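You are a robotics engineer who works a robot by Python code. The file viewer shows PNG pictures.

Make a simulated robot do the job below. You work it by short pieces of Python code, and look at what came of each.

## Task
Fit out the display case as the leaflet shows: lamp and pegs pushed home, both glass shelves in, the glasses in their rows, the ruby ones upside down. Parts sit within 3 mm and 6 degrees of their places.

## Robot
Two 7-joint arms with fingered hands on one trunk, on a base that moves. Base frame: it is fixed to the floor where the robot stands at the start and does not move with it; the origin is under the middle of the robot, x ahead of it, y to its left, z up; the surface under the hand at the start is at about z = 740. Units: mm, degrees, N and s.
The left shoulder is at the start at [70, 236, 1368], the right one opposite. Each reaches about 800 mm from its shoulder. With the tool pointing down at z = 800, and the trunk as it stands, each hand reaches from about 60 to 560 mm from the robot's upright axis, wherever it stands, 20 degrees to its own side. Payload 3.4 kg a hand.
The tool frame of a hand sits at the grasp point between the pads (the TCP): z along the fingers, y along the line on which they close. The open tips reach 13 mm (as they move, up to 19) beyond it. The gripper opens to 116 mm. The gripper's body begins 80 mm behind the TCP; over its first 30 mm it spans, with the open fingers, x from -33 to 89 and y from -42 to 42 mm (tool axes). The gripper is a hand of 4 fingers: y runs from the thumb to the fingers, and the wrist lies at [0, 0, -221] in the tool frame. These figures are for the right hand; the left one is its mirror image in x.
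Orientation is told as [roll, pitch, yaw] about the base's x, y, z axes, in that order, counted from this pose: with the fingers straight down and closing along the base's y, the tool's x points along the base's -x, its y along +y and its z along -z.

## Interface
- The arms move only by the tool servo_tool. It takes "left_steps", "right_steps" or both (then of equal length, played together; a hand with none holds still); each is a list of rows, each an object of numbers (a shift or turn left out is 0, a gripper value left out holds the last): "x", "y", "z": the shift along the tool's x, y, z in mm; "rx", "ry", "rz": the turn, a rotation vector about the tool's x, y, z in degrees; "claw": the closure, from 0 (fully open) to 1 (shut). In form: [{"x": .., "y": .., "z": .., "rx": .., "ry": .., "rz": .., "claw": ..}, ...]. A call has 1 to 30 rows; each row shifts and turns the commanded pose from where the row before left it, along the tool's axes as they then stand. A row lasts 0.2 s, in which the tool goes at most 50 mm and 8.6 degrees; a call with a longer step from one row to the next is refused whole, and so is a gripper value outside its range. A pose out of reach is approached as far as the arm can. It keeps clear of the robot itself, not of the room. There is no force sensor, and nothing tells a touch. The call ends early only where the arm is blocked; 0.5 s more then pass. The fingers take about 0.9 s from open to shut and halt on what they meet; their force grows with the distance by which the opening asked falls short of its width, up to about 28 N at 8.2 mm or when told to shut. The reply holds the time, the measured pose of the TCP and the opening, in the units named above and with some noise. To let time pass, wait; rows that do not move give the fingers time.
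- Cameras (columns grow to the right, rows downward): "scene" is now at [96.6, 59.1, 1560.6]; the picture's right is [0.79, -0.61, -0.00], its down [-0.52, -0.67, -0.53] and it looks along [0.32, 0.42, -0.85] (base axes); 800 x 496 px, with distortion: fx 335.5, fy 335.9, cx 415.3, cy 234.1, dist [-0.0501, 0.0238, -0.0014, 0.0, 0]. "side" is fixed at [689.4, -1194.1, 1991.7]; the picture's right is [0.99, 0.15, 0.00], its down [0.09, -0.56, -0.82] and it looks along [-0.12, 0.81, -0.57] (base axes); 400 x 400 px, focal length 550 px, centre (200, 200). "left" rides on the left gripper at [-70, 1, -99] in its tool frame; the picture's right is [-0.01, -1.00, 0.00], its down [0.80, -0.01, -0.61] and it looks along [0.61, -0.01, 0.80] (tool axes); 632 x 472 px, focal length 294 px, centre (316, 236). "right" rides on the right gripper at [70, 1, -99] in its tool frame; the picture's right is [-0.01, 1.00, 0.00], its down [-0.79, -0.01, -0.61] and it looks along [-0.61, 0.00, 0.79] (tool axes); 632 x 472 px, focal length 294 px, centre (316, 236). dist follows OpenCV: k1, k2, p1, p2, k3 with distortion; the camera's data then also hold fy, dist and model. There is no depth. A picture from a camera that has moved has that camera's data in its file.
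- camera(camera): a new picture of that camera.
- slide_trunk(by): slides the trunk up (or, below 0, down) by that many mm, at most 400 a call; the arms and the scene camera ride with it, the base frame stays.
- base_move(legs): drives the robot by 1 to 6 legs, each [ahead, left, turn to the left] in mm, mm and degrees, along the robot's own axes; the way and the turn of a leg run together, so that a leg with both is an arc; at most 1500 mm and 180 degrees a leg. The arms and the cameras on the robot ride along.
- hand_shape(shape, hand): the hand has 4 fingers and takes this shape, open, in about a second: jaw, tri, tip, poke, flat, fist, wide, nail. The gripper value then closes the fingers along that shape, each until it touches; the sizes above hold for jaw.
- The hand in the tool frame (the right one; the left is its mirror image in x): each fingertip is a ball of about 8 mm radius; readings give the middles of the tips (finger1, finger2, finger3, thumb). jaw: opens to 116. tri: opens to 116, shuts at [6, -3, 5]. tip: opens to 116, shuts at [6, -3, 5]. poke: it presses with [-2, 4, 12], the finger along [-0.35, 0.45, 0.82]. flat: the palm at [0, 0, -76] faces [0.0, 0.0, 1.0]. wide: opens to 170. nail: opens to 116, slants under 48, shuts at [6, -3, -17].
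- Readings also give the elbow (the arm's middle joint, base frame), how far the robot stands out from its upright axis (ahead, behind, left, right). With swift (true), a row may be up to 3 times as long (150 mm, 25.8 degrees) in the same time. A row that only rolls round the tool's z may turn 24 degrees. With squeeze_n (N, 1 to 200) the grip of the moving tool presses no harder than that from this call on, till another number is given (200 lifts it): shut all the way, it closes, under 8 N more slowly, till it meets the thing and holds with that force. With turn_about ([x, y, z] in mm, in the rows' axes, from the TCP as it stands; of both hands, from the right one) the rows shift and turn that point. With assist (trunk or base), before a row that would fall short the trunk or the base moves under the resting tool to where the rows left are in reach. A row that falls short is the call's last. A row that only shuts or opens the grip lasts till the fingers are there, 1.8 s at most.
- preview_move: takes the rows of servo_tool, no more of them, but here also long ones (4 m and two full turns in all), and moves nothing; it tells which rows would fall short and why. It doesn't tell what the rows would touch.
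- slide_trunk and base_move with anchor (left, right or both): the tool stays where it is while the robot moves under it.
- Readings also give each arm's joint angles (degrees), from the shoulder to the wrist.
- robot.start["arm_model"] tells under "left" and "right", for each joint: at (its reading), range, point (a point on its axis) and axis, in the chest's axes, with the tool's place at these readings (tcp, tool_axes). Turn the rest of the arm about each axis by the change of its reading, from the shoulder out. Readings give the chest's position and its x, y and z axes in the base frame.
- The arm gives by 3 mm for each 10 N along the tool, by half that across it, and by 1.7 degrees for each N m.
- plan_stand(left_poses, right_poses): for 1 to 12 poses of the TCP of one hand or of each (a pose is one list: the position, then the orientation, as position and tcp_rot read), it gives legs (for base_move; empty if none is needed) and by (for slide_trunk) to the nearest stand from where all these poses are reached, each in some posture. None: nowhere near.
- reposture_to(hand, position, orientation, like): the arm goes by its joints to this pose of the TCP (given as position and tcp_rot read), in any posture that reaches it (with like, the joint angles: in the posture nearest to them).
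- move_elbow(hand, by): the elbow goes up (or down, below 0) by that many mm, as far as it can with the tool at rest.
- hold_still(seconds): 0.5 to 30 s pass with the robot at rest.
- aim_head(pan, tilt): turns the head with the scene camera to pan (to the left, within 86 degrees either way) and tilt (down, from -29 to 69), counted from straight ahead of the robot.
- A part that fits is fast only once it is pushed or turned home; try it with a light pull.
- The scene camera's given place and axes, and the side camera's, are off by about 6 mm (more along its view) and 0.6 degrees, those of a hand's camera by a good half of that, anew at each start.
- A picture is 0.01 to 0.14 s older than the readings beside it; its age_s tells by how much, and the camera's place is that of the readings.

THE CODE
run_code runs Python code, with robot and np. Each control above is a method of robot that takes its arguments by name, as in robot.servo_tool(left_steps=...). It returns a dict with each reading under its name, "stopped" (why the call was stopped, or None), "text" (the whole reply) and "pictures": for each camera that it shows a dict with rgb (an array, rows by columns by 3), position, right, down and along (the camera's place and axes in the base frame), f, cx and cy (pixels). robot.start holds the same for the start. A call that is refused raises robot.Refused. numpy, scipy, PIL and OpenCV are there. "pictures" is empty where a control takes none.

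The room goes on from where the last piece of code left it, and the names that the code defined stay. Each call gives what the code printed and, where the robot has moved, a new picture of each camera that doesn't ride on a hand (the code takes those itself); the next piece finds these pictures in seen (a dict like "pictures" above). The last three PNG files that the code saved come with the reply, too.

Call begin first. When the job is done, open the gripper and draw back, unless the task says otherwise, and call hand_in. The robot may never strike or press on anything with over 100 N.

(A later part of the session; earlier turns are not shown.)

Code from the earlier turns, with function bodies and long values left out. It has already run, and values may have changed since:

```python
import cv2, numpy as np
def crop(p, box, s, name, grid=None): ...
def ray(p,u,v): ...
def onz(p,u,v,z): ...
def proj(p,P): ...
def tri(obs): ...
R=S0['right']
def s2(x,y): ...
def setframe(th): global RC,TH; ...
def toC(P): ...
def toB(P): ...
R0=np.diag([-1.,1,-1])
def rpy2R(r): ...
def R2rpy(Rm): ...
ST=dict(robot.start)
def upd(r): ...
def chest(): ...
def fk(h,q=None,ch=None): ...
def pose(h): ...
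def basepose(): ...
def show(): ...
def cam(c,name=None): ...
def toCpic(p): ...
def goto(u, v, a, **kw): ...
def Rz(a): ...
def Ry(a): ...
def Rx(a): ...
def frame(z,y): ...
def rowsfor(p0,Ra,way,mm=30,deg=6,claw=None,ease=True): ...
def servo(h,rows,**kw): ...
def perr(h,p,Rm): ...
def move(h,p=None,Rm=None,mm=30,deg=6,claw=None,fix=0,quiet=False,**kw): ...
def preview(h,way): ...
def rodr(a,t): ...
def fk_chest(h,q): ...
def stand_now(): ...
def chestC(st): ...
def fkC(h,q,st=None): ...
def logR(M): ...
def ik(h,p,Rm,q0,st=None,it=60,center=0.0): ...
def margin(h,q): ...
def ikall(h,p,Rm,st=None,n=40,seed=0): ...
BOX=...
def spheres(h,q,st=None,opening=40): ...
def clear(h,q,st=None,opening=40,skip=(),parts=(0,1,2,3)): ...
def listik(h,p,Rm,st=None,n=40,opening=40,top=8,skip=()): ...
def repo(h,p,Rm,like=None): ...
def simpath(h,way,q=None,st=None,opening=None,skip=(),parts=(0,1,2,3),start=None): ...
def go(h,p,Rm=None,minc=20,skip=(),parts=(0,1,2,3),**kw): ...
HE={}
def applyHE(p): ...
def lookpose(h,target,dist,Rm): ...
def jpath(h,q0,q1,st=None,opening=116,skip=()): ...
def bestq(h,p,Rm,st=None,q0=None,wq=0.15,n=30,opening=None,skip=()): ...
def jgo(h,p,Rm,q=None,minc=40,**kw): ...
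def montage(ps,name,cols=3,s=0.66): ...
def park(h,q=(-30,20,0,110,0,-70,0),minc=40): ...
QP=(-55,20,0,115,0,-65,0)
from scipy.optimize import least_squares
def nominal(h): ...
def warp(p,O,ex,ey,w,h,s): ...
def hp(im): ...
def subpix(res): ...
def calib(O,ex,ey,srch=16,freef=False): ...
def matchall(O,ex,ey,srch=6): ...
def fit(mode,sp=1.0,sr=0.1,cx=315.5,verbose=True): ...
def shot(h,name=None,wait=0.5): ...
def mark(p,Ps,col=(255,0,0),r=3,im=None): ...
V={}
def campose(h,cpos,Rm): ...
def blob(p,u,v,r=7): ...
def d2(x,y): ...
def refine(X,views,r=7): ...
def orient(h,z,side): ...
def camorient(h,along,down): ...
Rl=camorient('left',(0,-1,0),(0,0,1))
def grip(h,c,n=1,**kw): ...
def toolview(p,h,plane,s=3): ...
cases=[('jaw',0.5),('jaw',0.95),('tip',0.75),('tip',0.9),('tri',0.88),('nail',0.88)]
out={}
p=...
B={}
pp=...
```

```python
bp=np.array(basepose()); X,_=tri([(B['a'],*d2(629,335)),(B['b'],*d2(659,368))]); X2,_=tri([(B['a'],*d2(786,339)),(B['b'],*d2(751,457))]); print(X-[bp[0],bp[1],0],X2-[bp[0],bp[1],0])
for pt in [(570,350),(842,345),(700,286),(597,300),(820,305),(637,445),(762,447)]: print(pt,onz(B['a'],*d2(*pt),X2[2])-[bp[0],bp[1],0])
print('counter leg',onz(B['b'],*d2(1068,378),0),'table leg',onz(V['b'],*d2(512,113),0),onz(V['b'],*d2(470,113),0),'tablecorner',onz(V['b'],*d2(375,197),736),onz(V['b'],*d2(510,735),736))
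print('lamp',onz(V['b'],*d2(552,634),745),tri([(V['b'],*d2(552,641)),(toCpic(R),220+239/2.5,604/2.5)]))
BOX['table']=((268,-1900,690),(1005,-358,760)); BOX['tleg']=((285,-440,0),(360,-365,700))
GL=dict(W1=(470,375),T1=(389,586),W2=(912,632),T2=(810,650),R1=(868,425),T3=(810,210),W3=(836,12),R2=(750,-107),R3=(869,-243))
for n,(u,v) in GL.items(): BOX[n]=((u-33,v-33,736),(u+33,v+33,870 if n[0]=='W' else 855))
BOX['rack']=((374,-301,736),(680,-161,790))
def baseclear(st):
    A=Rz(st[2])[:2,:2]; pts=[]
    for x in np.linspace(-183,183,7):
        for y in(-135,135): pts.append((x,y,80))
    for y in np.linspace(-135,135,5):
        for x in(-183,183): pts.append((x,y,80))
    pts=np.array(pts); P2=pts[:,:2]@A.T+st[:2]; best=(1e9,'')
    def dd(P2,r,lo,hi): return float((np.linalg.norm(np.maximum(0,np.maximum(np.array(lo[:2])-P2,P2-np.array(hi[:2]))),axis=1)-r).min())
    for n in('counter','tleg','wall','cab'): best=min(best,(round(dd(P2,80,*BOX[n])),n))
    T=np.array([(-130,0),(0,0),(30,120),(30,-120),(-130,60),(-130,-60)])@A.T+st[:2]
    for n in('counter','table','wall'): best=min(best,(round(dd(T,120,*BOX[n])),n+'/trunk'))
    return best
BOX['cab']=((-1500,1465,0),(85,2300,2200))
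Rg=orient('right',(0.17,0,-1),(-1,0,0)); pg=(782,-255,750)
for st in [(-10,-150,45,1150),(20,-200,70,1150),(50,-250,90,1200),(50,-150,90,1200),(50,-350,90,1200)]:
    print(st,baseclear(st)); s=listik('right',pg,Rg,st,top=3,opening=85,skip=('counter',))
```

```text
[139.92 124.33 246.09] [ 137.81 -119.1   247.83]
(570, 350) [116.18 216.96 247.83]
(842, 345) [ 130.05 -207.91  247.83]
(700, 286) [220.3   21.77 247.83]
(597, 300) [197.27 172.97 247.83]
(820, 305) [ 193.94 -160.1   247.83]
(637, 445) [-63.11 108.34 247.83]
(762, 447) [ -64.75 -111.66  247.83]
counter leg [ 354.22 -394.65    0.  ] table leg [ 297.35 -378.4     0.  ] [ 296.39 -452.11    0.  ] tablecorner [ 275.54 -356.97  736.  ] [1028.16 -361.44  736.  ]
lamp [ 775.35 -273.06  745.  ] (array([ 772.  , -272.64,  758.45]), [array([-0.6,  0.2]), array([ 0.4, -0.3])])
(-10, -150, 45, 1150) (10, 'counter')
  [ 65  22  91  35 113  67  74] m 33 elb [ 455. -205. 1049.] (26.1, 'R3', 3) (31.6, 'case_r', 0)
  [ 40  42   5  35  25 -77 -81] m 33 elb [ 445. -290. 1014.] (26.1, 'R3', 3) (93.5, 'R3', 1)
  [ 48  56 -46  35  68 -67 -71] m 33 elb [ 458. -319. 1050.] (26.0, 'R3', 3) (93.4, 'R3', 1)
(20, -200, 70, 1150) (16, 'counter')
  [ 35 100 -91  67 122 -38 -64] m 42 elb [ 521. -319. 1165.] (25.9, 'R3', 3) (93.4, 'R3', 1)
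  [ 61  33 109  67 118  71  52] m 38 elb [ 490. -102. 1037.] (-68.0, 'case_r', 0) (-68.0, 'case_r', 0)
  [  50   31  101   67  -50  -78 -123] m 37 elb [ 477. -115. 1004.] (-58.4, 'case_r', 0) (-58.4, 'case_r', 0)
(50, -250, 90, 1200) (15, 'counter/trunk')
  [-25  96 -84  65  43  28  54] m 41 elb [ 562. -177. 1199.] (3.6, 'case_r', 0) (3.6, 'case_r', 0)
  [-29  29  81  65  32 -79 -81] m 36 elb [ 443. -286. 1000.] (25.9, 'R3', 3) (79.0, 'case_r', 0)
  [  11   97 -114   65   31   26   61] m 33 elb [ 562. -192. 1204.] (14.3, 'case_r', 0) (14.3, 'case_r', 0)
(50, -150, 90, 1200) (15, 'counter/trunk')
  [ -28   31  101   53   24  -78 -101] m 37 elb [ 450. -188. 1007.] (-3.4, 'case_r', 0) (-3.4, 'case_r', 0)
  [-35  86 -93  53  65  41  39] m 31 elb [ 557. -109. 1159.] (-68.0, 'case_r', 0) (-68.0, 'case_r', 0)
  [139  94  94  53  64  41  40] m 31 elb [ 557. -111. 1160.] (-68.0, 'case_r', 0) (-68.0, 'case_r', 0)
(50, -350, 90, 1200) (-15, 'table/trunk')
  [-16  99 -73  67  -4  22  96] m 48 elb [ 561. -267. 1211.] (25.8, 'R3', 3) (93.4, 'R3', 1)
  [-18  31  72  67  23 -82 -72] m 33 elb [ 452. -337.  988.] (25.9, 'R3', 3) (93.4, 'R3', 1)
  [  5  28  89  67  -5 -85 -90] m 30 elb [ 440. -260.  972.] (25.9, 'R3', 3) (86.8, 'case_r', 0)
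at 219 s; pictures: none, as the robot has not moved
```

```python
def standclear(st):
    return baseclear(st),min(clear(h,ST[h+'_joint angles'],st,ST[h+'_opening']) for h in('left','right'))
def drive(u,v,a,minb=15,minc=30,check=True,**kw):
    s0=np.array(stand_now()); da=(a-s0[2]+180)%360-180; bb=(1e9,''); cc=(1e9,'',0)
    path=[np.r_[s0[:2]+(np.array([u,v])-s0[:2])*t,s0[2:]] for t in np.linspace(0,1,25)[1:]]+[np.array([u,v,s0[2]+da*t,s0[3]]) for t in np.linspace(0,1,15)]
    for st in path:
        b,c=standclear(st); bb=min(bb,b); cc=min(cc,c)
    if bb[0]<minb or (check and cc[0]<minc): print('NOT DRIVEN',bb,cc); return False
    goto(u,v,a,**kw); return True
def trunk(z,minc=30,**kw):
    s0=np.array(stand_now())
    if not kw:
        c=min(standclear(np.r_[s0[:3],zz])[1] for zz in np.linspace(s0[3],z,10))
        if c[0]<minc: print('NOT SLID',c); return False
    while abs(z-ST['chest position'][2])>6:
        r=upd(robot.slide_trunk(by=float(np.clip(z-ST['chest position'][2],-400,400)),**kw))
        if r.get('stopped') or abs(z-s0[3])<400: break
    print('chest',ST['chest position'][2]); return True
drive(-250,-220,45)
st=(-25,-220,45,1200); print(baseclear(st))
s=listik('right',(776,-272,750),Rg,st,top=4,opening=85,skip=('counter',))
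s=listik('right',(560,-280,1000),Rg,st,top=4,opening=85)
```

```text
Traceback (most recent call last):
  File "code31", line 3, in <genexpr>
    return baseclear(st),min(clear(h,ST[h+'_joint angles'],st,ST[h+'_opening']) for h in('left','right'))
                             ~~~~~^^^^^^^^^^^^^^^^^^^^^^^^^^^^^^^^^^^^^^^^^^^^^
  File "code11", line 70, in clear
    S=spheres(h,q,st,opening); S=S[np.isin(S[:,4],parts)]; best=(1e9,'',-1)
  File "code11", line 58, in spheres
    p,Rm,pts,axs=fkC(h,q,st); S=[]; sx=1 if h=='right' else -1
                 ~~~^^^^^^^^
  File "code11", line 22, in fkC
    c,A=chestC(st or stand_now()); p,Rm,pts,axs=fk_chest(h,q)
               ^^^^^^^^^^^^^^^^^
ValueError: The truth value of an array with more than one element is ambiguous. Use a.any() or a.all()
at 219 s; pictures: none, as the robot has not moved
```

```python
def spheres(h,q,st=None,opening=40):
    p,Rm,pts,axs=fkC(h,q,st); S=[]; sx=1 if h=='right' else -1
    for t in np.linspace(0.0,1,5): S.append((*(pts[1]+(pts[3]-pts[1])*t),66,0))
    for t in np.linspace(0.15,1,7): S.append((*(pts[3]+(pts[5]-pts[3])*t),58 if t<0.4 else 52,1))
    for loc,r in [((0,0,-175),44),((0,0,-140),38),((0,12,-105),36),((0,-12,-105),36),((78,0,-108),17),((65,0,-125),10),((-44,0,-90),14),((-44,0,-112),14)]:
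        S.append((*(p+Rm@(np.array(loc)*[sx,1,1])),r,2))
    ky=np.interp(opening,[0,28,56,116,170],[40,47,54,62,72]); kz=np.interp(opening,[0,56,116,170],[-38,-44,-50,-60]); ty=opening/2+8
    for x in(-19,19):
        for s in(-1,1):
            S.append((*(p+Rm@np.array([x,s*ty,5])),8.5,3))
            S.append((*(p+Rm@np.array([x,s*(ty+ky)/2,(5+kz)/2])),10,3))
            S.append((*(p+Rm@np.array([x,s*ky,kz])),12,3))
    return np.array(S)
def standclear(st):
    st=tuple(st); return baseclear(st),min(clear(h,ST[h+'_joint angles'],st,ST[h+'_opening']) for h in('left','right'))
drive(-250,-220,45)
st=(-28,-220,45,1200); print(baseclear(st))
s=listik('right',(776,-272,750),Rg,st,top=4,opening=85,skip=('counter',))
s=listik('right',(560,-280,1000),Rg,st,top=4,opening=85)
```

```text
base [-246.09 -212.49   46.9 ]
(28, 'counter')
  [ 35 107 -39 120  91 -77 -24] m 24 elb [ 367. -538. 1262.] (105.2, 'case_r', 3) (123.1, 'case_r', 1)
  [ 117  100 -111  120   80  -93  -25] m 22 elb [ 372. -542. 1181.] (105.1, 'case_r', 3) (123.0, 'case_r', 1)
  [ 135  102 -126  120   77  -97  -26] m 18 elb [ 373. -539. 1163.] (105.1, 'case_r', 3) (123.0, 'case_r', 1)
  [ 84 100 -81 120 -96  88 155] m 17 elb [ 371. -544. 1206.] (105.1, 'case_r', 3) (123.0, 'case_r', 1)
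at 224 s; pictures: scene, side
```

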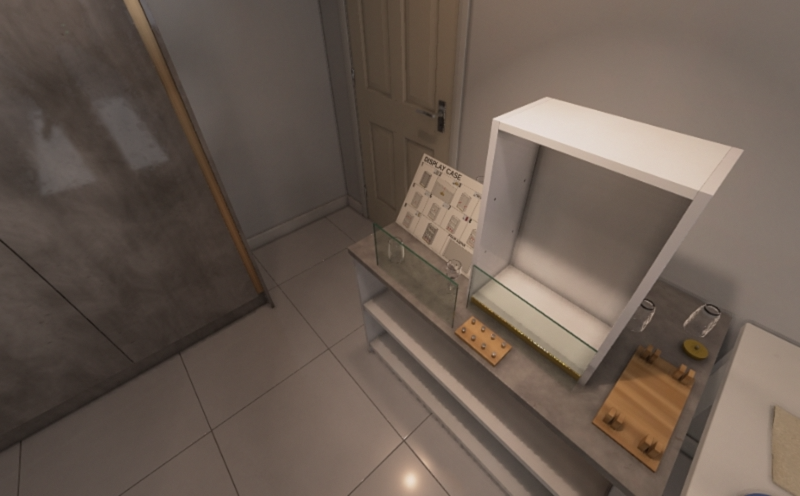

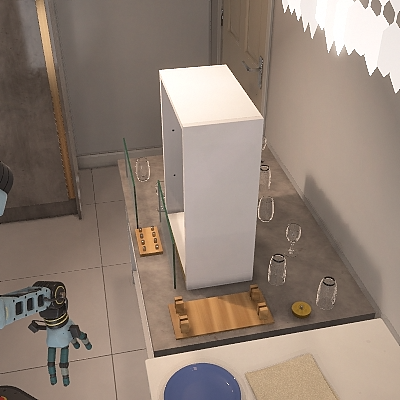

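```python
def closest_u(v,a,z,m=25):
    for u in range(150,-200,-5):
        if baseclear((u,v,a,z))[0]>=m: return u
for a in(55,65,75):
    for v in(-230,-290):
        st=(closest_u(v,a,1130),v,a,1130); print(st)
        s=listik('right',(776,-272,750),Rg,st,top=2,opening=85,skip=('counter',))
print(clear('left',ST['left_joint angles'],(10,-260,65,1130)))
```

```text
(-20, -230, 55, 1130)
  [ 46  72 -61  48  85 -63 -60] m 46 elb [ 471. -382. 1065.] (17.7, 'R3', 2) (97.2, 'R3', 1)
  [ 35  69 -41  48  75 -67 -61] m 46 elb [ 466. -382. 1048.] (17.7, 'R3', 2) (97.2, 'R3', 1)
(-20, -290, 55, 1130)
  [  75   20  105   44  -84  -64 -102] m 42 elb [ 449. -244. 1057.] (17.7, 'R3', 2) (73.0, 'case_r', 0)
  [ 67  19  90  44 113  70  80] m 42 elb [ 442. -248. 1032.] (17.8, 'R3', 2) (77.4, 'case_r', 0)
(0, -230, 65, 1130)
  [ 39  94 -78  64 107 -48 -58] m 53 elb [ 498. -373. 1126.] (17.8, 'R3', 2) (97.3, 'R3', 1)
  [ 19  94 -61  64 109 -47 -58] m 53 elb [ 499. -369. 1130.] (17.7, 'R3', 2) (97.2, 'R3', 1)
(0, -290, 65, 1130)
  [ 33  87 -63  63  95 -55 -50] m 60 elb [ 504. -412. 1104.] (17.7, 'R3', 2) (97.2, 'R3', 1)
  [ -9  81 -10  63  84 -61 -50] m 54 elb [ 497. -422. 1077.] (17.7, 'R3', 2) (97.2, 'R3', 1)
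(20, -230, 75, 1130)
  [ 38 107 -97  72 128 -36 -66] m 36 elb [ 518. -328. 1171.] (17.7, 'R3', 2) (97.3, 'R3', 1)
  [ 63  37 111  72 116  73  49] m 36 elb [ 492. -103. 1029.] (-66.0, 'case_r', 0) (-66.0, 'case_r', 0)
(15, -290, 75, 1130)
  [ 26 103 -81  71 120 -39 -56] m 44 elb [ 523. -365. 1162.] (17.7, 'R3', 2) (97.2, 'R3', 1)
  [ 63  31 105  71 117  74  58] m 41 elb [ 470. -139. 1022.] (-31.6, 'case_r', 0) (-31.6, 'case_r', 0)
(457.5, 'counter', 1)
at 224 s; pictures: none, as the robot has not moved
```

```python
drive(-250,-280,65)
st=(0,-280,65,1130); q=bestq('right',(520,-300,950),Rg,st,q0=[35,100,-60,115,95,-70,-30]); print(q,clear('right',q,st))
pp,Rm,_,_=fkC('right',q); print(pp)
jgo('right',pp,Rm,q)
drive(-5,-280,65); trunk(1130)
print(baseclear(stand_now()))
upd(robot.aim_head(pan=-65,tilt=35))
LV={}
go('right',(560,-260,900),Rg); LV['a']=shot('right')
go('right',(690,-290,880),R0); LV['b']=shot('right')
for n in LV: crop(LV[n],(0,0,632,472),2,n+'.png',20)
show()
```

```text
base [-250.07 -279.8    65.9 ]
[ 74.83 141.5  -73.46 142.34  93.66 -81.26 -21.92] (133.0, 'case_r', 3)
[ 270.18 -291.63 1189.7 ]
right repo err [ 0.5   0.92 -0.1 ] [-0.1  -0.05  0.08] q [79.0, 140.5, -76.3, 142.6, 91.5, -83.6, -21.6]
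base [  -9.81 -282.17   65.1 ]
chest 1132.6
(35, 'counter')
right at [ 560.6  -259.25  900.5 ] err [-0.6  -0.75 -0.5 ] [-0.1  -0.25 -0.12] open 116.1
right at [ 688.09 -290.91  879.1 ] err [1.91 0.91 0.9 ] [0.3 0.1 0.2] open 116.1
left C [-269.83  -38.05  559.3 ] x [-0.73  0.65  0.2 ] y [ 0.65  0.75 -0.11] z [-0.22  0.04 -0.97] open 116.0 jaw q [-54.3, 20.6, -1.1, 114.6, -0.4, -65.0, 1.0] elbow [-357.7  -252.19  955.5 ]
right C [ 688.05 -291.32  879.3 ] x [-1.  0. -0.] y [ 0.    1.   -0.01] z [ 0.   -0.01 -1.  ] open 116.1 jaw q [73.0, 108.6, -83.4, 89.1, 95.1, -80.5, -44.5] elbow [ 452.49 -483.21 1149.6 ]
base [  -9.81 -282.17   65.1 ] chest z 1127.4 out [365.0, 263.0, 393.0, 691.0] t 243.1
at 243 s; pictures: scene, side, a.png, b.png
```

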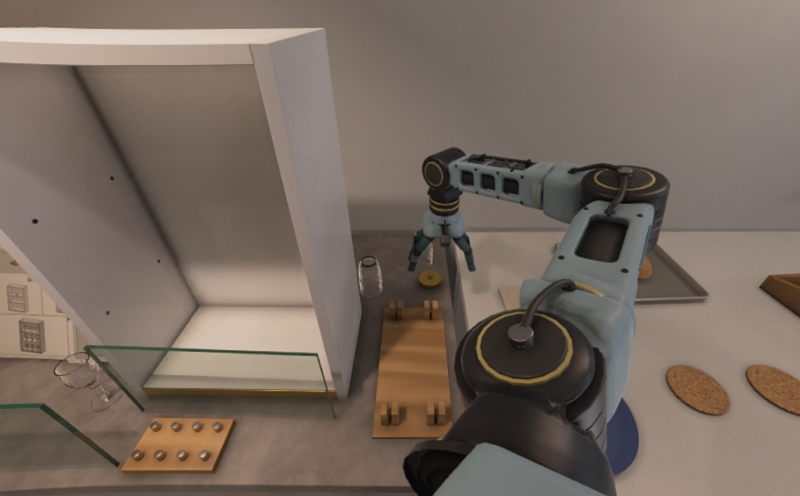

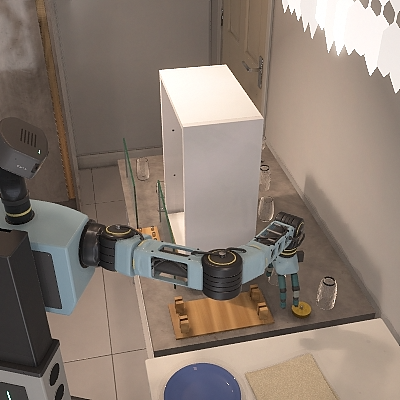

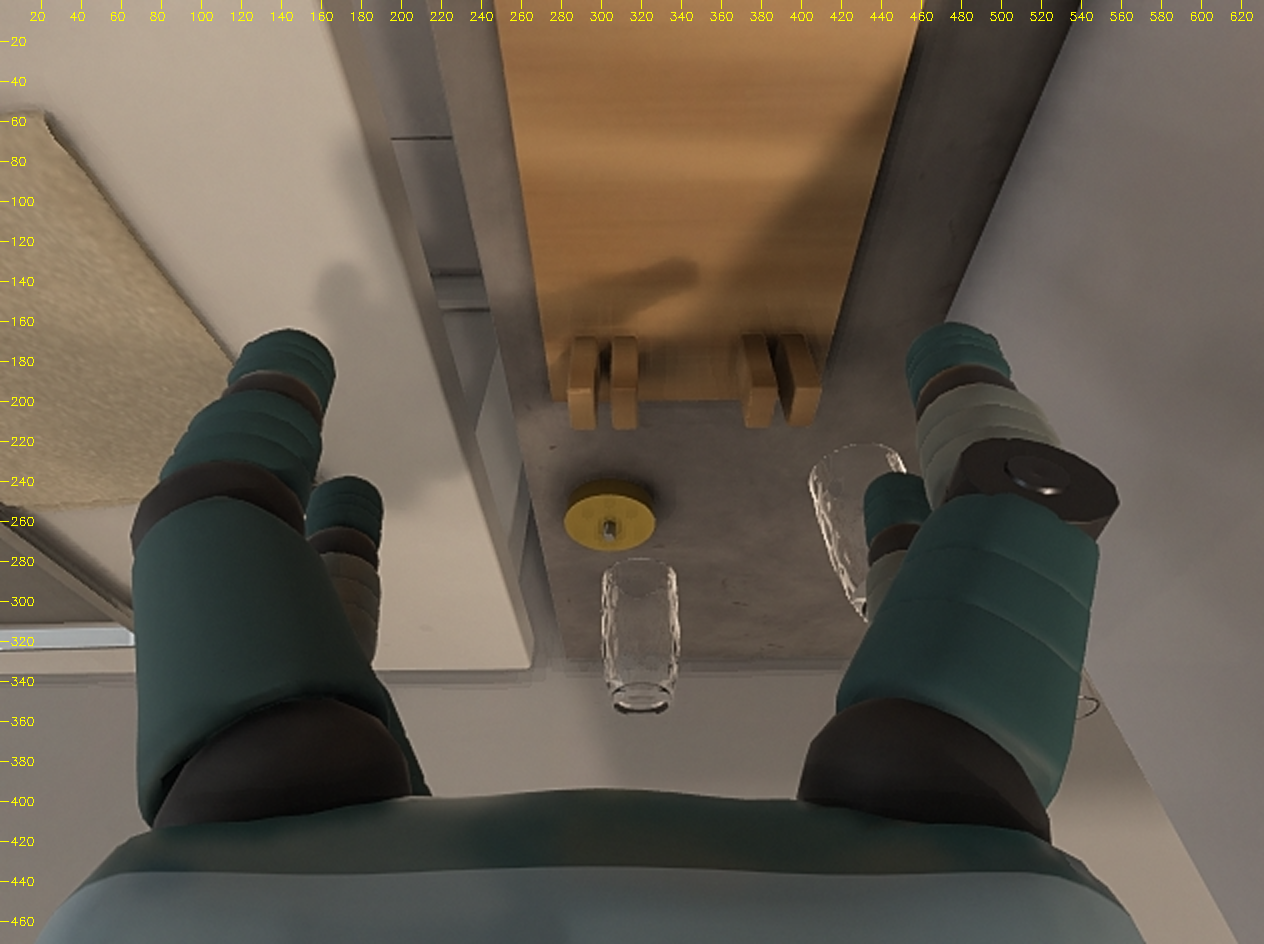

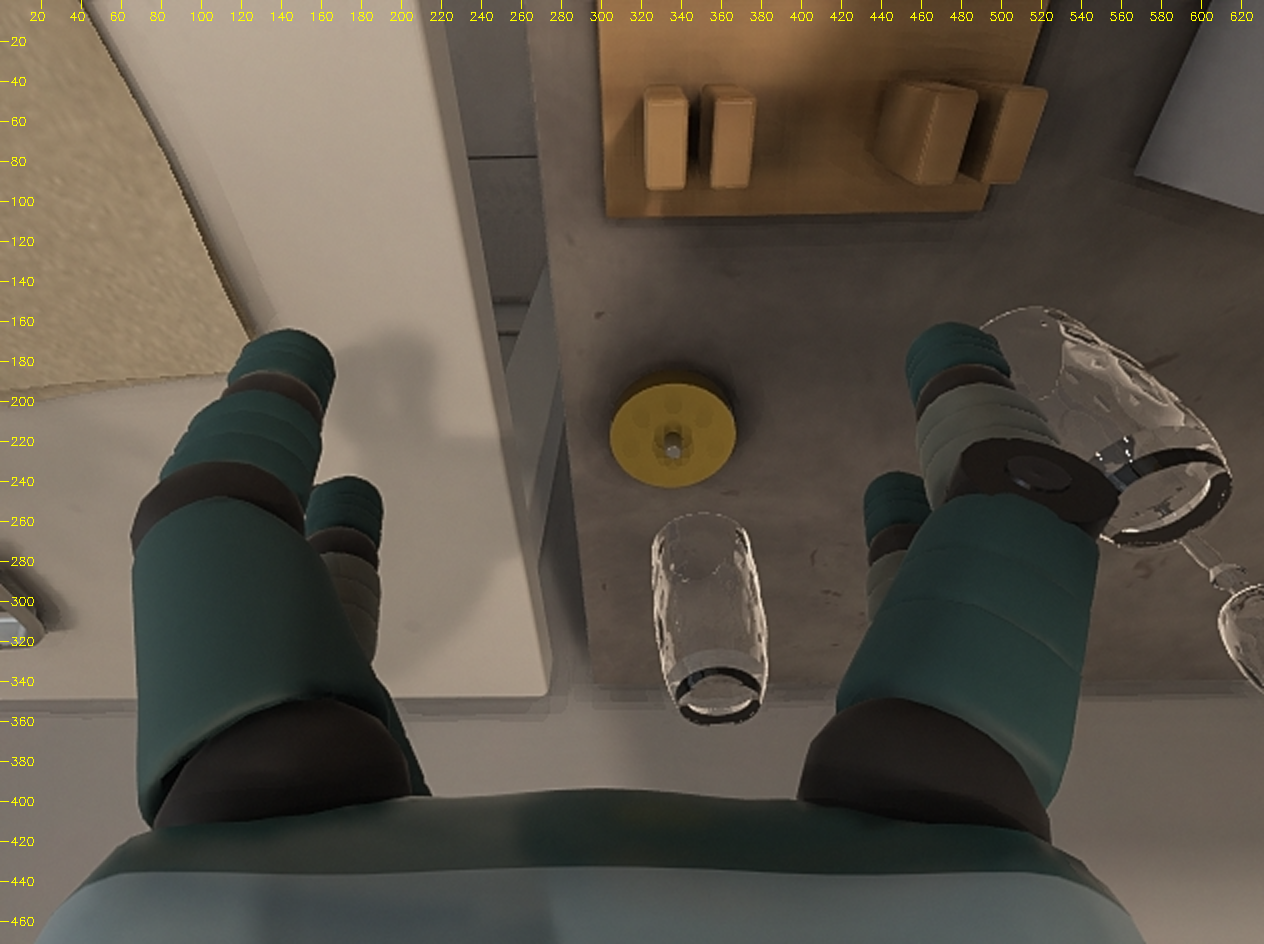

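```python
def circ(c,r,ax=(0,0,1),n=72):
    ax=np.array(ax,float); ax/=np.linalg.norm(ax); a=np.cross(ax,[1,0,0] if abs(ax[0])<0.9 else [0,1,0]); a/=np.linalg.norm(a); b=np.cross(ax,a)
    t=np.linspace(0,2*np.pi,n); return np.array(c)+r*(np.cos(t)[:,None]*a+np.sin(t)[:,None]*b)
def zoom(p,center,half,s,curves=(),cols=None,gain=1.0,ticks=True):
    if len(center)==3: center=proj(p,center)
    hx,hy=(half,half) if np.isscalar(half) else half
    x0,y0=int(round(center[0]))-hx,int(round(center[1]))-hy
    M=np.array([[s,0,(0.5-x0)*s-0.5],[0,s,(0.5-y0)*s-0.5]],float)
    im=cv2.warpAffine(p['rgb'],M,(int(2*hx*s),int(2*hy*s)),flags=cv2.INTER_CUBIC)
    if gain!=1: im=np.clip(im.astype(float)*gain,0,255).astype(np.uint8)
    for i,cu in enumerate(curves):
        uv=np.atleast_2d(proj(p,np.array(cu,float)))@M[:,:2].T+M[:,2]; col=(cols[i] if cols else [(255,0,0),(0,255,0),(0,255,255),(255,0,255)][i%4])
        if len(uv)==1: cv2.drawMarker(im,tuple(np.round(uv[0]).astype(int).tolist()),col,cv2.MARKER_CROSS,12,1)
        else: cv2.polylines(im,[np.round(uv*16).astype(np.int32)],False,col,1,cv2.LINE_AA,4)
    if ticks:
        g=10 if s>=4 else 20
        for x in range((x0//g+1)*g,x0+2*hx,g):
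            X=int(x*s+M[0,2]); cv2.line(im,(X,0),(X,6),(255,255,0),1); cv2.putText(im,str(x),(X-11,17),0,0.35,(255,255,0),1)
        for y in range((y0//g+1)*g,y0+2*hy,g):
            Y=int(y*s+M[1,2]); cv2.line(im,(0,Y),(6,Y),(255,255,0),1); cv2.putText(im,str(y),(8,Y+4),0,0.35,(255,255,0),1)
    return im
def save(ims,name,cols=None):
    cols=cols or len(ims); Hm=max(i.shape[0] for i in ims); Wm=max(i.shape[1] for i in ims)
    ims=[cv2.copyMakeBorder(i,0,Hm-i.shape[0],0,Wm-i.shape[1],cv2.BORDER_CONSTANT) for i in ims]; montage(ims,name,cols,1)
def yellow_contour(p,near,rad=70):
    im=p['rgb'].astype(np.float32); yl=(im[...,1]-im[...,2])/(im[...,1]+im[...,2]+5); yl*= (im[...,1]/(im[...,0]+1)>0.72)
    big=cv2.resize(yl,None,fx=4,fy=4,interpolation=cv2.INTER_CUBIC); m=(big>0.27).astype(np.uint8)
    cs,_=cv2.findContours(m,cv2.RETR_EXTERNAL,cv2.CHAIN_APPROX_NONE); cs=[(c[:,0]+0.5)/4-0.5 for c in cs if len(c)>80]
    cs=[c for c in cs if np.linalg.norm(c.mean(0)-near)<rad]; return max(cs,key=len)
def hulldist(uv,pts):
    hull=cv2.convexHull(uv.astype(np.float32))[:,0].astype(float); e=np.roll(hull,-1,0)-hull; ln=np.linalg.norm(e,axis=1); k=ln>1e-6
    n=np.c_[e[k,1],-e[k,0]]/ln[k,None]; hull=hull[k]
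    if ((hull.mean(0)-hull)*n).sum(1).mean()>0: n=-n
    return ((pts[:,None]-hull[None])*n[None]).sum(2).max(1)
vs=[LV['a'],LV['b']]; cs=[yellow_contour(p,proj(p,(774,-272,750)))[::5] for p in vs]
def lres(x): return np.concatenate([hulldist(proj(p,np.vstack([circ((x[0],x[1],x[3]),x[2]),circ((x[0],x[1],x[4]),x[2])])),c) for p,c in zip(vs,cs)])
so=least_squares(lres,[774,-272,30,736,752],loss='soft_l1',f_scale=0.3,diff_step=1e-4); lx=so.x; print(lx,np.median(np.abs(so.fun)))
a,b=vs
print('rack back corners',tri([(a,*d2(551,402)),(b,*d2(606,218))]))
print('case corner',onz(b,*d2(1136,175),736))
for n,o in dict(p1=((572,429),(648,190)),p1b=((596,429),(685,189)),p2=((613,429),(712,187)),p2b=((636,428),(746,187)),p3=((747,427),(921,184)),p3b=((770,427),(952,184)),p4=((789,426),(986,183)),p4b=((812,425),(1016,183))).items(): print(n,tri([(a,*d2(*o[0])),(b,*d2(*o[1]))]))
print('R3 top',tri([(a,*d2(640,698)),(b,*d2(718,696))]),'mouth',onz(b,*d2(700,548),736))
save([zoom(p,(lx[0],lx[1],lx[4]),45,7,[circ((lx[0],lx[1],lx[3]),lx[2]),circ((lx[0],lx[1],lx[4]),lx[2]),circ((lx[0],lx[1],lx[4]+10),4)],gain=1.5) for p in vs],'a.png')
```

```text
[ 768.92 -272.26   28.4   755.25  755.25] 0.22762482160911085
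rack back corners (array([ 673.55, -299.47,  749.1 ]), [array([0., 0.]), array([-0.1, -0. ])])
case corner [664.18 -99.72 736.  ]
p1 (array([ 655.51, -284.36,  789.74]), [array([-0.1, -0. ]), array([0.2, 0. ])])
p1b (array([ 655.31, -273.32,  790.12]), [array([-0.1, -0. ]), array([0.2, 0. ])])
p2 (array([ 654.69, -265.45,  790.92]), [array([-0., -0.]), array([0.1, 0. ])])
p2b (array([ 655.06, -255.08,  789.93]), [array([-0.2, -0.1]), array([0.3, 0.1])])
p3 (array([ 654.65, -204.09,  790.71]), [array([0.3, 0.1]), array([-0.5, -0.2])])
p3b (array([ 655.12, -193.95,  789.96]), [array([-0.3, -0.2]), array([0.5, 0.2])])
p4 (array([ 654.71, -184.85,  790.3 ]), [array([0.3, 0.2]), array([-0.5, -0.2])])
p4b (array([ 655.36, -174.39,  788.64]), [array([-0.3, -0.1]), array([0.4, 0.1])])
R3 top (array([ 855.39, -253.46,  833.27]), [array([0., 0.]), array([-0.1, -0.1])]) mouth [ 859.83 -252.77  736.  ]
at 243 s; pictures: a.png
```

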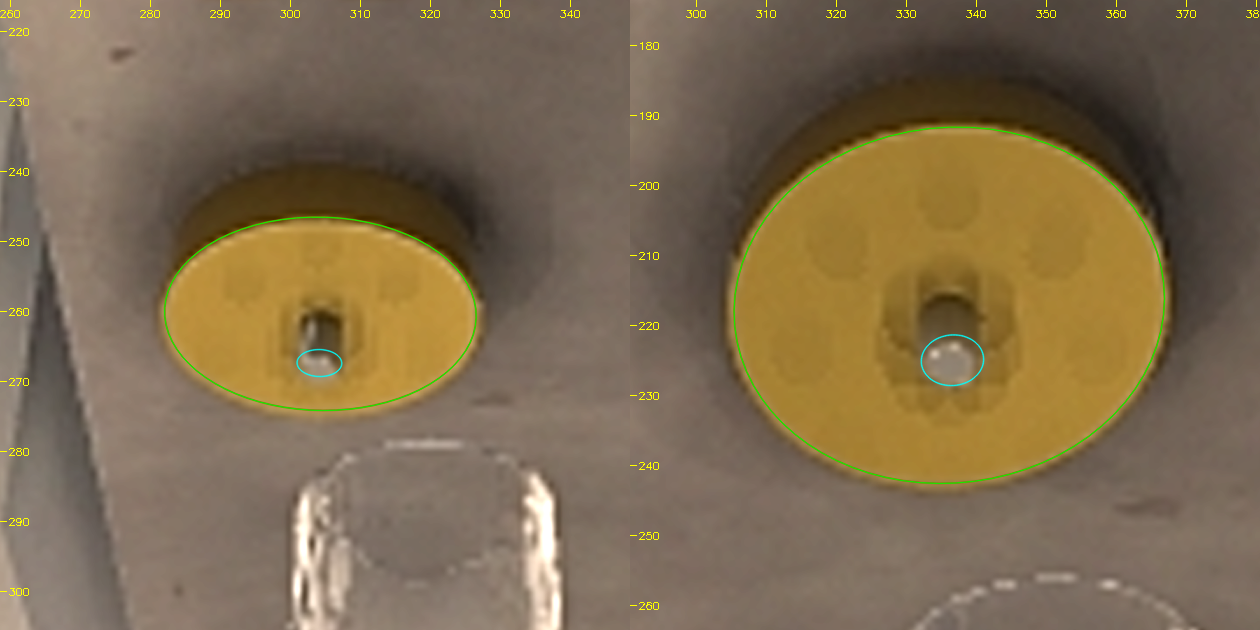

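```python
for p,row in((a,239.2),(b,184.2)):
    print([ (z,round(proj(p,circ((769,-272.3,z),29))[:,1].min()-row,1)) for z in(737,739,741,743)])
GL['R3']=(857,-253); BOX['R3']=((827,-283,740),(887,-223,836)); BOX['rack']=((374,-301,736),(674,-161,790))
def claw_for(o): return float(np.clip(1-o/116,0,1))
grip('right',claw_for(68))
Rg=Rz(-10)@orient('right',(0.07,0,-1),(-1,0,0))
def tcp_for(point,Rm,loc=(0,0,5)): return np.array(point,float)-Rm@np.array(loc,float)
pg=tcp_for((769,-272.3,751),Rg)
go('right',pg+[-15,0,90],Rg,minc=10)
go('right',pg+[0,0,25],Rg,minc=8,mm=12,fix=1)
p=shot('right'); lp=p
print(ST['right_fingertips'])
save([zoom(p,(316,200),(200,150),3,[circ((769,-272.3,755),29)]+[[p['tcp']+p['R']@t+[0,0,-25]] for t in p['tips']])],'a.png')
```

```text
[(737, np.float64(-4.0)), (739, np.float64(-2.8)), (741, np.float64(-1.6)), (743, np.float64(-0.4))]
[(737, np.float64(-2.8)), (739, np.float64(-1.8)), (741, np.float64(-0.8)), (743, np.float64(0.3))]
right at [ 754.34 -270.5   847.4 ] err [-0.68 -1.74 -1.41] [-0.21 -0.07 -0.11] open 68.0
right at [ 768.91 -271.57  779.8 ] err [-0.26 -0.67  1.19] [0.35 0.24 0.42] open 68.1
[[19.4, 42.5, 4.9], [-18.8, 41.4, 5.1], [-19.2, -42.0, 4.8], [18.4, -42.9, 4.7]]
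at 250 s; pictures: scene, side, a.png
```

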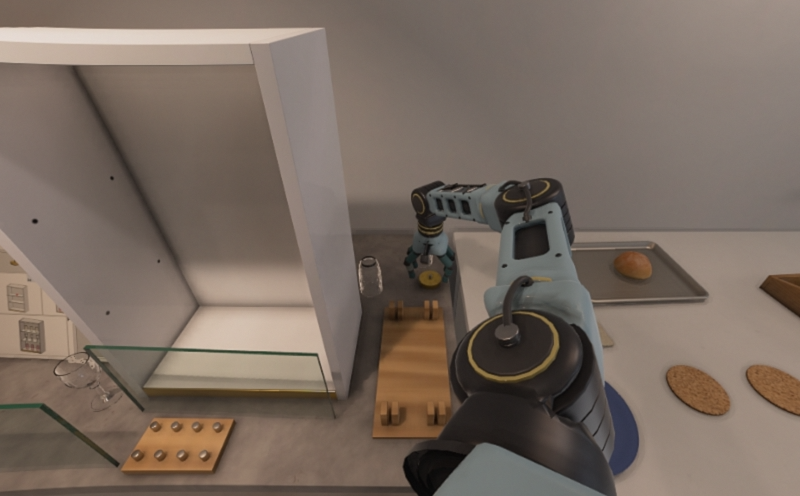

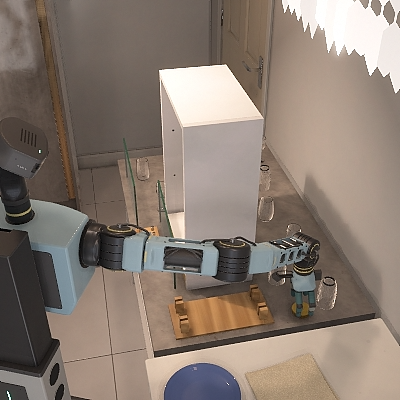

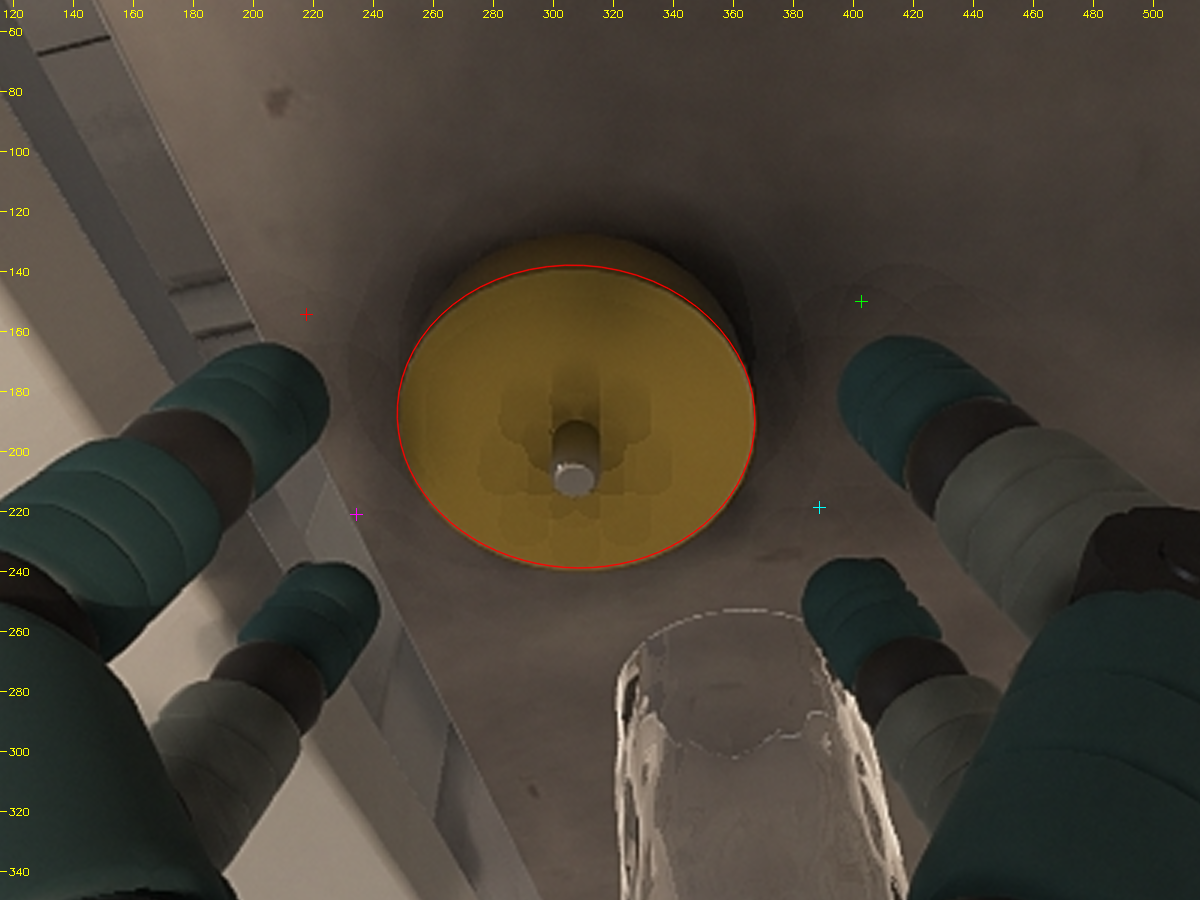

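```python
pg=tcp_for((769.3,-272.4,751),Rg)
go('right',pg,Rg,minc=-1,mm=6,skip=('counter',),fix=1)
print(grip('right',1,squeeze_n=15),ST['right_fingertips'],pose('right')[0])
go('right',pg+[0,0,20],Rg,minc=-1,mm=5,skip=('counter',))
p=shot('right'); print(ST['right_opening'],ST['right_fingertips'])
save([zoom(p,(316,200),(200,150),3,[circ(p['tcp']+np.array([769,-272.3,755])-pg,29)])],'a.png')
```

```text
right at [ 770.63 -272.12  756.5 ] err [-1.67 -0.22 -0.51] [-0.18 -0.48 -0.41] open 68.1
41.1 [[19.3, 31.0, 5.5], [-19.7, 28.9, 2.9], [-18.5, -27.0, 3.9], [18.9, -27.2, 4.0]] [ 770.5  -272.17  756.3 ]
right at [ 767.3  -271.59  774.8 ] err [ 1.66 -0.75  1.19] [-0.3   0.05  0.38] open 41.1
41.1 [[19.3, 31.0, 5.5], [-19.7, 28.9, 2.9], [-18.5, -27.0, 3.9], [18.9, -27.2, 4.0]]
at 256 s; pictures: scene, side, a.png
```

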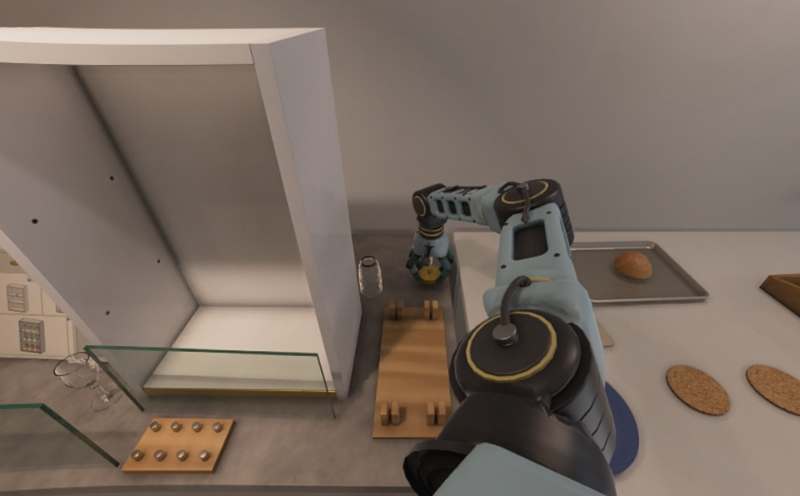

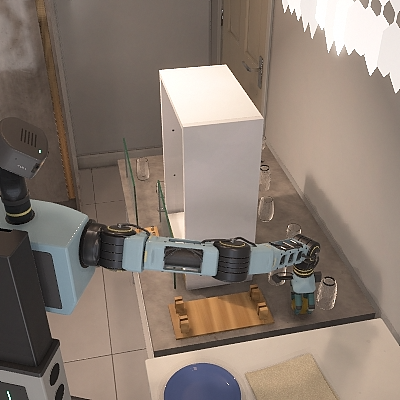

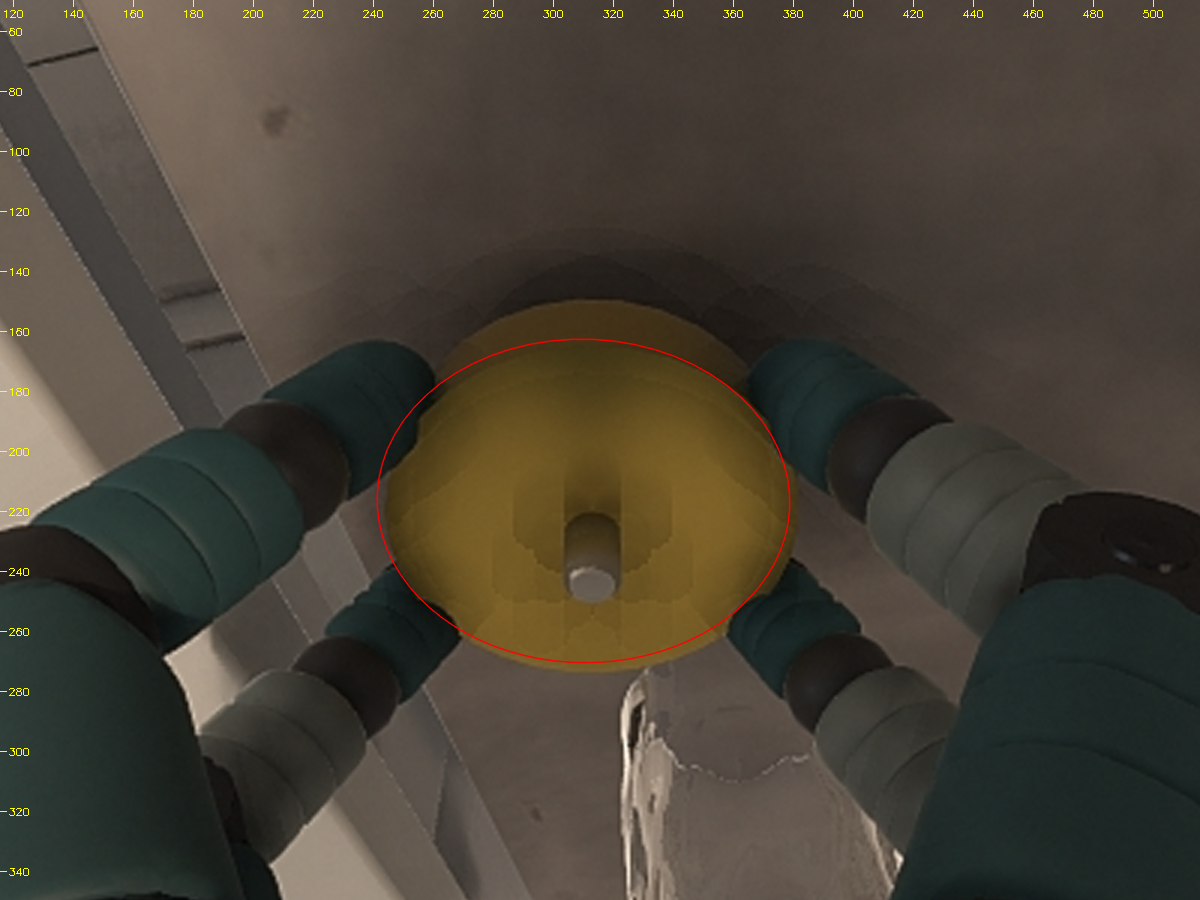

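```python
go('right',pg+[-20,0,110],Rg,minc=5,mm=15,skip=('counter',))
go('right',(540,-290,930),Rg,mm=25)
trunk(1330)
drive(-250,-280,65)
st=(-250,50,0,1330)
drive(-250,-280,0); drive(-250,50,0)
upd(robot.aim_head(pan=0,tilt=35))
show()
p=shot('right','a.png')
```

```text
right at [ 750.11 -270.92  866.  ] err [-1.15 -1.42 -0.01] [ 0.23  0.16 -0.19] open 41.1
right at [ 538.1  -291.54  931.3 ] err [ 1.9   1.54 -1.3 ] [0.21 0.06 0.31] open 41.2
chest 1328.9
base [-254.01 -281.72   64.7 ]
base [-243.89 -275.95    1.1 ]
base [-251.36   39.47   -0.2 ]
left C [-142.45  382.7   763.6 ] x [0.29 0.94 0.2 ] y [ 0.96 -0.27 -0.11] z [-0.05  0.22 -0.97] open 116.0 jaw q [-54.9, 20.9, -0.9, 115.5, -0.2, -65.5, 1.0] elbow [-374.53  375.09 1159.2 ]
right C [ -32.41 -455.72 1135.8 ] x [-0.25  0.96 -0.07] y [ 0.97  0.25 -0.01] z [ 0.01 -0.07 -1.  ] open 40.3 jaw q [76.7, 131.3, -77.1, 131.8, 94.3, -85.6, -13.2] elbow [-337.24 -418.1  1372.1 ]
base [-251.36   39.47   -0.2 ] chest z 1328.5 out [290.0, 263.0, 394.0, 539.0] t 277.4
at 278 s; pictures: scene, side, a.png
```

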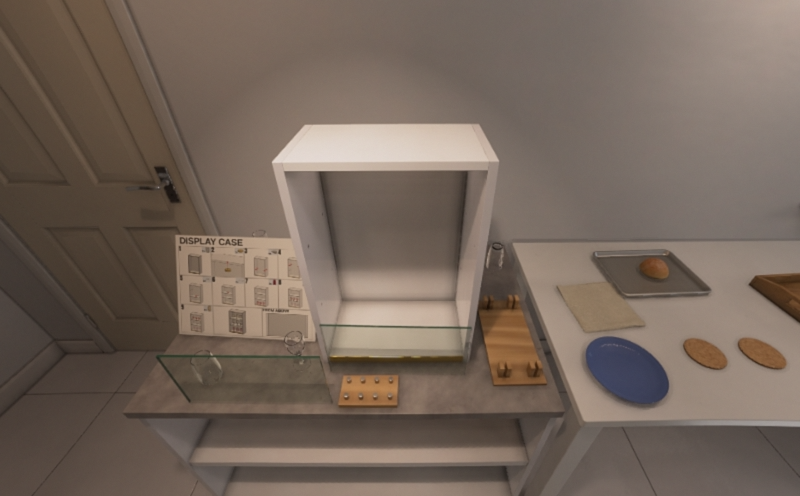

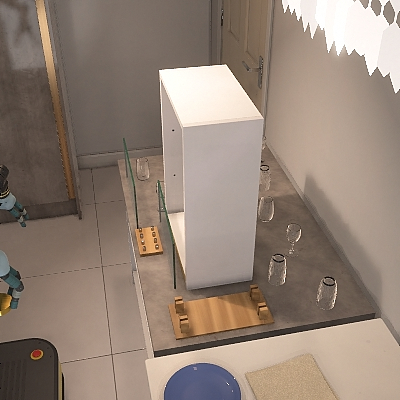

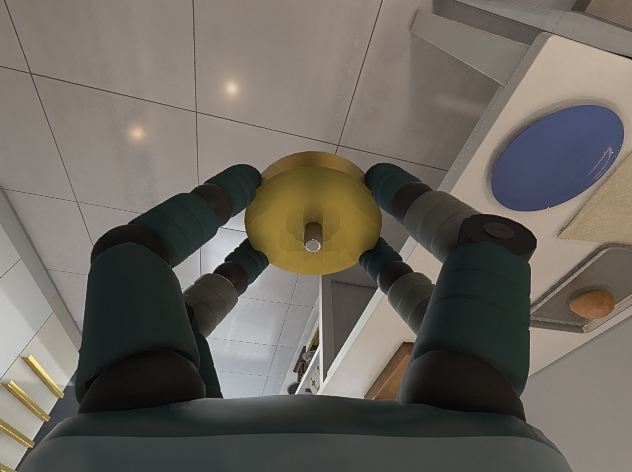

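```python
st=(-250,40,0,1230); hp_=np.array([170,60,1170.])
for az in (0,45,90,135,180,225,270,315):
    Ru=orient('left',(0,0,1),(np.cos(np.radians(az)),np.sin(np.radians(az)),0))
    print('az',az); 
    q=bestq('left',hp_,Ru,st,wq=0); print('  hand',None if q is None else (np.round(q),round(margin('left',q))))
    st2=(-60,0,0,1230); q=bestq('left',(533,94,1295),Ru,st2,wq=0); print('  roof',None if q is None else (np.round(q),round(margin('left',q)),fkC('left',q,st2)[2][3],clear('left',q,st2,45,skip=('case_t',))))
listik('right',hp_,R0,st,top=3);
```

```text
az 0
  hand (array([  20.,   -1.,  -43.,   73.,   13.,   91., -131.]), 22)
  roof (array([  59.,    0.,  -47.,   38.,   39.,   92., -117.]), 23, array([ 255.26,  214.96, 1107.08]), (23.1, 'case_b', 2))
az 45
  hand (array([  40.,   11.,  -74.,   73., -138., -101.,  -14.]), 14)
  roof (array([  64.,    4.,  -64.,   39., -124.,  -96.,   14.]), 19, array([ 263.38,  227.57, 1123.07]), (45.9, 'case_b', 2))
az 90
  hand (array([ 31.,   8., -61.,  73.,  31.,  96., 128.]), 19)
  roof (array([  63.,    3.,  -60.,   39., -128.,  -95.,  -30.]), 20, array([ 261.22,  224.9 , 1118.33]), (54.8, 'case_b', 3))
az 135
  hand (array([ 23.,   2., -48.,  73.,  19.,  92.,  91.]), 23)
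  roof (array([ 61.,   2., -53.,  39.,  45.,  93., 107.]), 22, array([ 257.76,  219.97, 1111.43]), (56.6, 'case_b', 3))
az 180
  hand (array([ 25.,   4., -51.,  73.,  22.,  93.,  43.]), 22)
  roof (array([  59.,    0.,  -47.,   39., -141.,  -92., -117.]), 23, array([ 255.33,  215.74, 1107.09]), (60.1, 'case_b', 2))
az 225
  hand (array([ 19.,  -3., -39.,  73.,   9.,  91.,   7.]), 20)
  roof (array([ 58.,  -1., -42.,  38.,  34.,  91.,  19.]), 22, array([ 253.12,  210.83, 1103.64]), (56.4, 'case_b', 3))
az 270
  hand (array([ 21.,  -1., -43.,  73.,  13.,  91., -41.]), 22)
  roof (array([ 63.,   3., -62.,  38.,  54.,  96., -30.]), 19, array([ 262.16,  225.73, 1120.38]), (54.8, 'case_b', 3))
az 315
  hand (array([ 28.,   6., -56.,  73.,  26.,  94., -94.]), 21)
  roof (array([ 58.,  -1., -43.,  38.,  35.,  91., -71.]), 22, array([ 253.43,  211.4 , 1104.14]), (45.9, 'case_b', 2))
  [ 128   10 -105   86  127  -87  -21] m 28 elb [  42. -217. 1391.] (211.5, 'case_t', 2) (222.9, 'case_t', 1)
  [ 160  -14 -146   86   -1   70  127] m 1 elb [ -66. -117. 1467.] (211.5, 'case_t', 2) (223.0, 'case_t', 1)
  [  95    8  -67   86   94 -114  -10] m 1 elb [  93. -207. 1266.] (211.5, 'case_t', 2) (222.9, 'case_t', 1)
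at 278 s; pictures: none, as the robot has not moved
```

```python
trunk(1230)
def azv(a): return np.array([np.cos(np.radians(a)),np.sin(np.radians(a)),0])
Ru=orient('left',(0,0,1),azv(214))
q,ok=ik('left',(170,70,1090),Ru,[20,5,-42,73,12,91,15],center=0.2); print(q,ok)
jgo('left',(170,70,1090),Ru,q)
grip('left',claw_for(64))
Rh=Rz(0)@R0
print(simpath('right',[((170,-200,1190),Rz(-30)@R0),((170,70,1190),Rh)]))
go('right',(170,-200,1200),Rz(-30)@R0,mm=25) and go('right',(170,70,1200),Rh,mm=25) and go('right',(170,70,1170),Rh,mm=15)
pl=shot('left'); pr=shot('right',wait=0); show()
save([pl['rgb'],pr['rgb']],'a.png')
```

```text
chest 1230.4
[ 23.5   -3.21 -45.06  51.99  15.13 108.22  17.33] True
left repo err [-1.5  -0.13 -0.4 ] [-0.08 -0.06  0.1 ] q [35.5, 3.9, -72.2, 52.1, 38.4, 113.5, 5.3]
(np.False_, (210.1, 'case_t', 2), array([ 106.52,    7.01,  -76.78,   80.35,  104.39, -107.36,  -12.73]), 1.0)
right at [ 165.66 -199.42 1201.4 ] err [ 4.34 -0.58 -1.4 ] [0.24 0.21 0.1 ] open 40.4
right at [ 171.5    72.38 1198.7 ] err [-1.5  -2.38  1.3 ] [-0.3  0.1 -0. ] open 40.4
right at [ 170.07   69.18 1170.9 ] err [-0.07  0.82 -0.9 ] [0.3 0.1 0. ] open 40.3
left C [ 169.73   70.81 1089.4 ] x [0.83 0.56 0.  ] y [-0.56  0.83  0.  ] z [ 0. -0.  1.] open 62.9 jaw q [35.8, 4.2, -73.1, 52.7, 38.9, 113.5, 4.6] elbow [ -12.66  269.87 1011.2 ]
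right C [ 170.01   69.31 1170.9 ] x [-1. -0. -0.] y [ 0.    1.   -0.01] z [ 0.   -0.01 -1.  ] open 40.3 jaw q [111.5, 10.0, -85.6, 84.1, 110.2, -100.0, -13.6] elbow [  68.62 -213.31 1329.5 ]
base [-251.36   39.47   -0.2 ] chest z 1228.4 out [484.0, 263.0, 303.0, 315.0] t 297.6
at 298 s; pictures: scene, side, a.png
```

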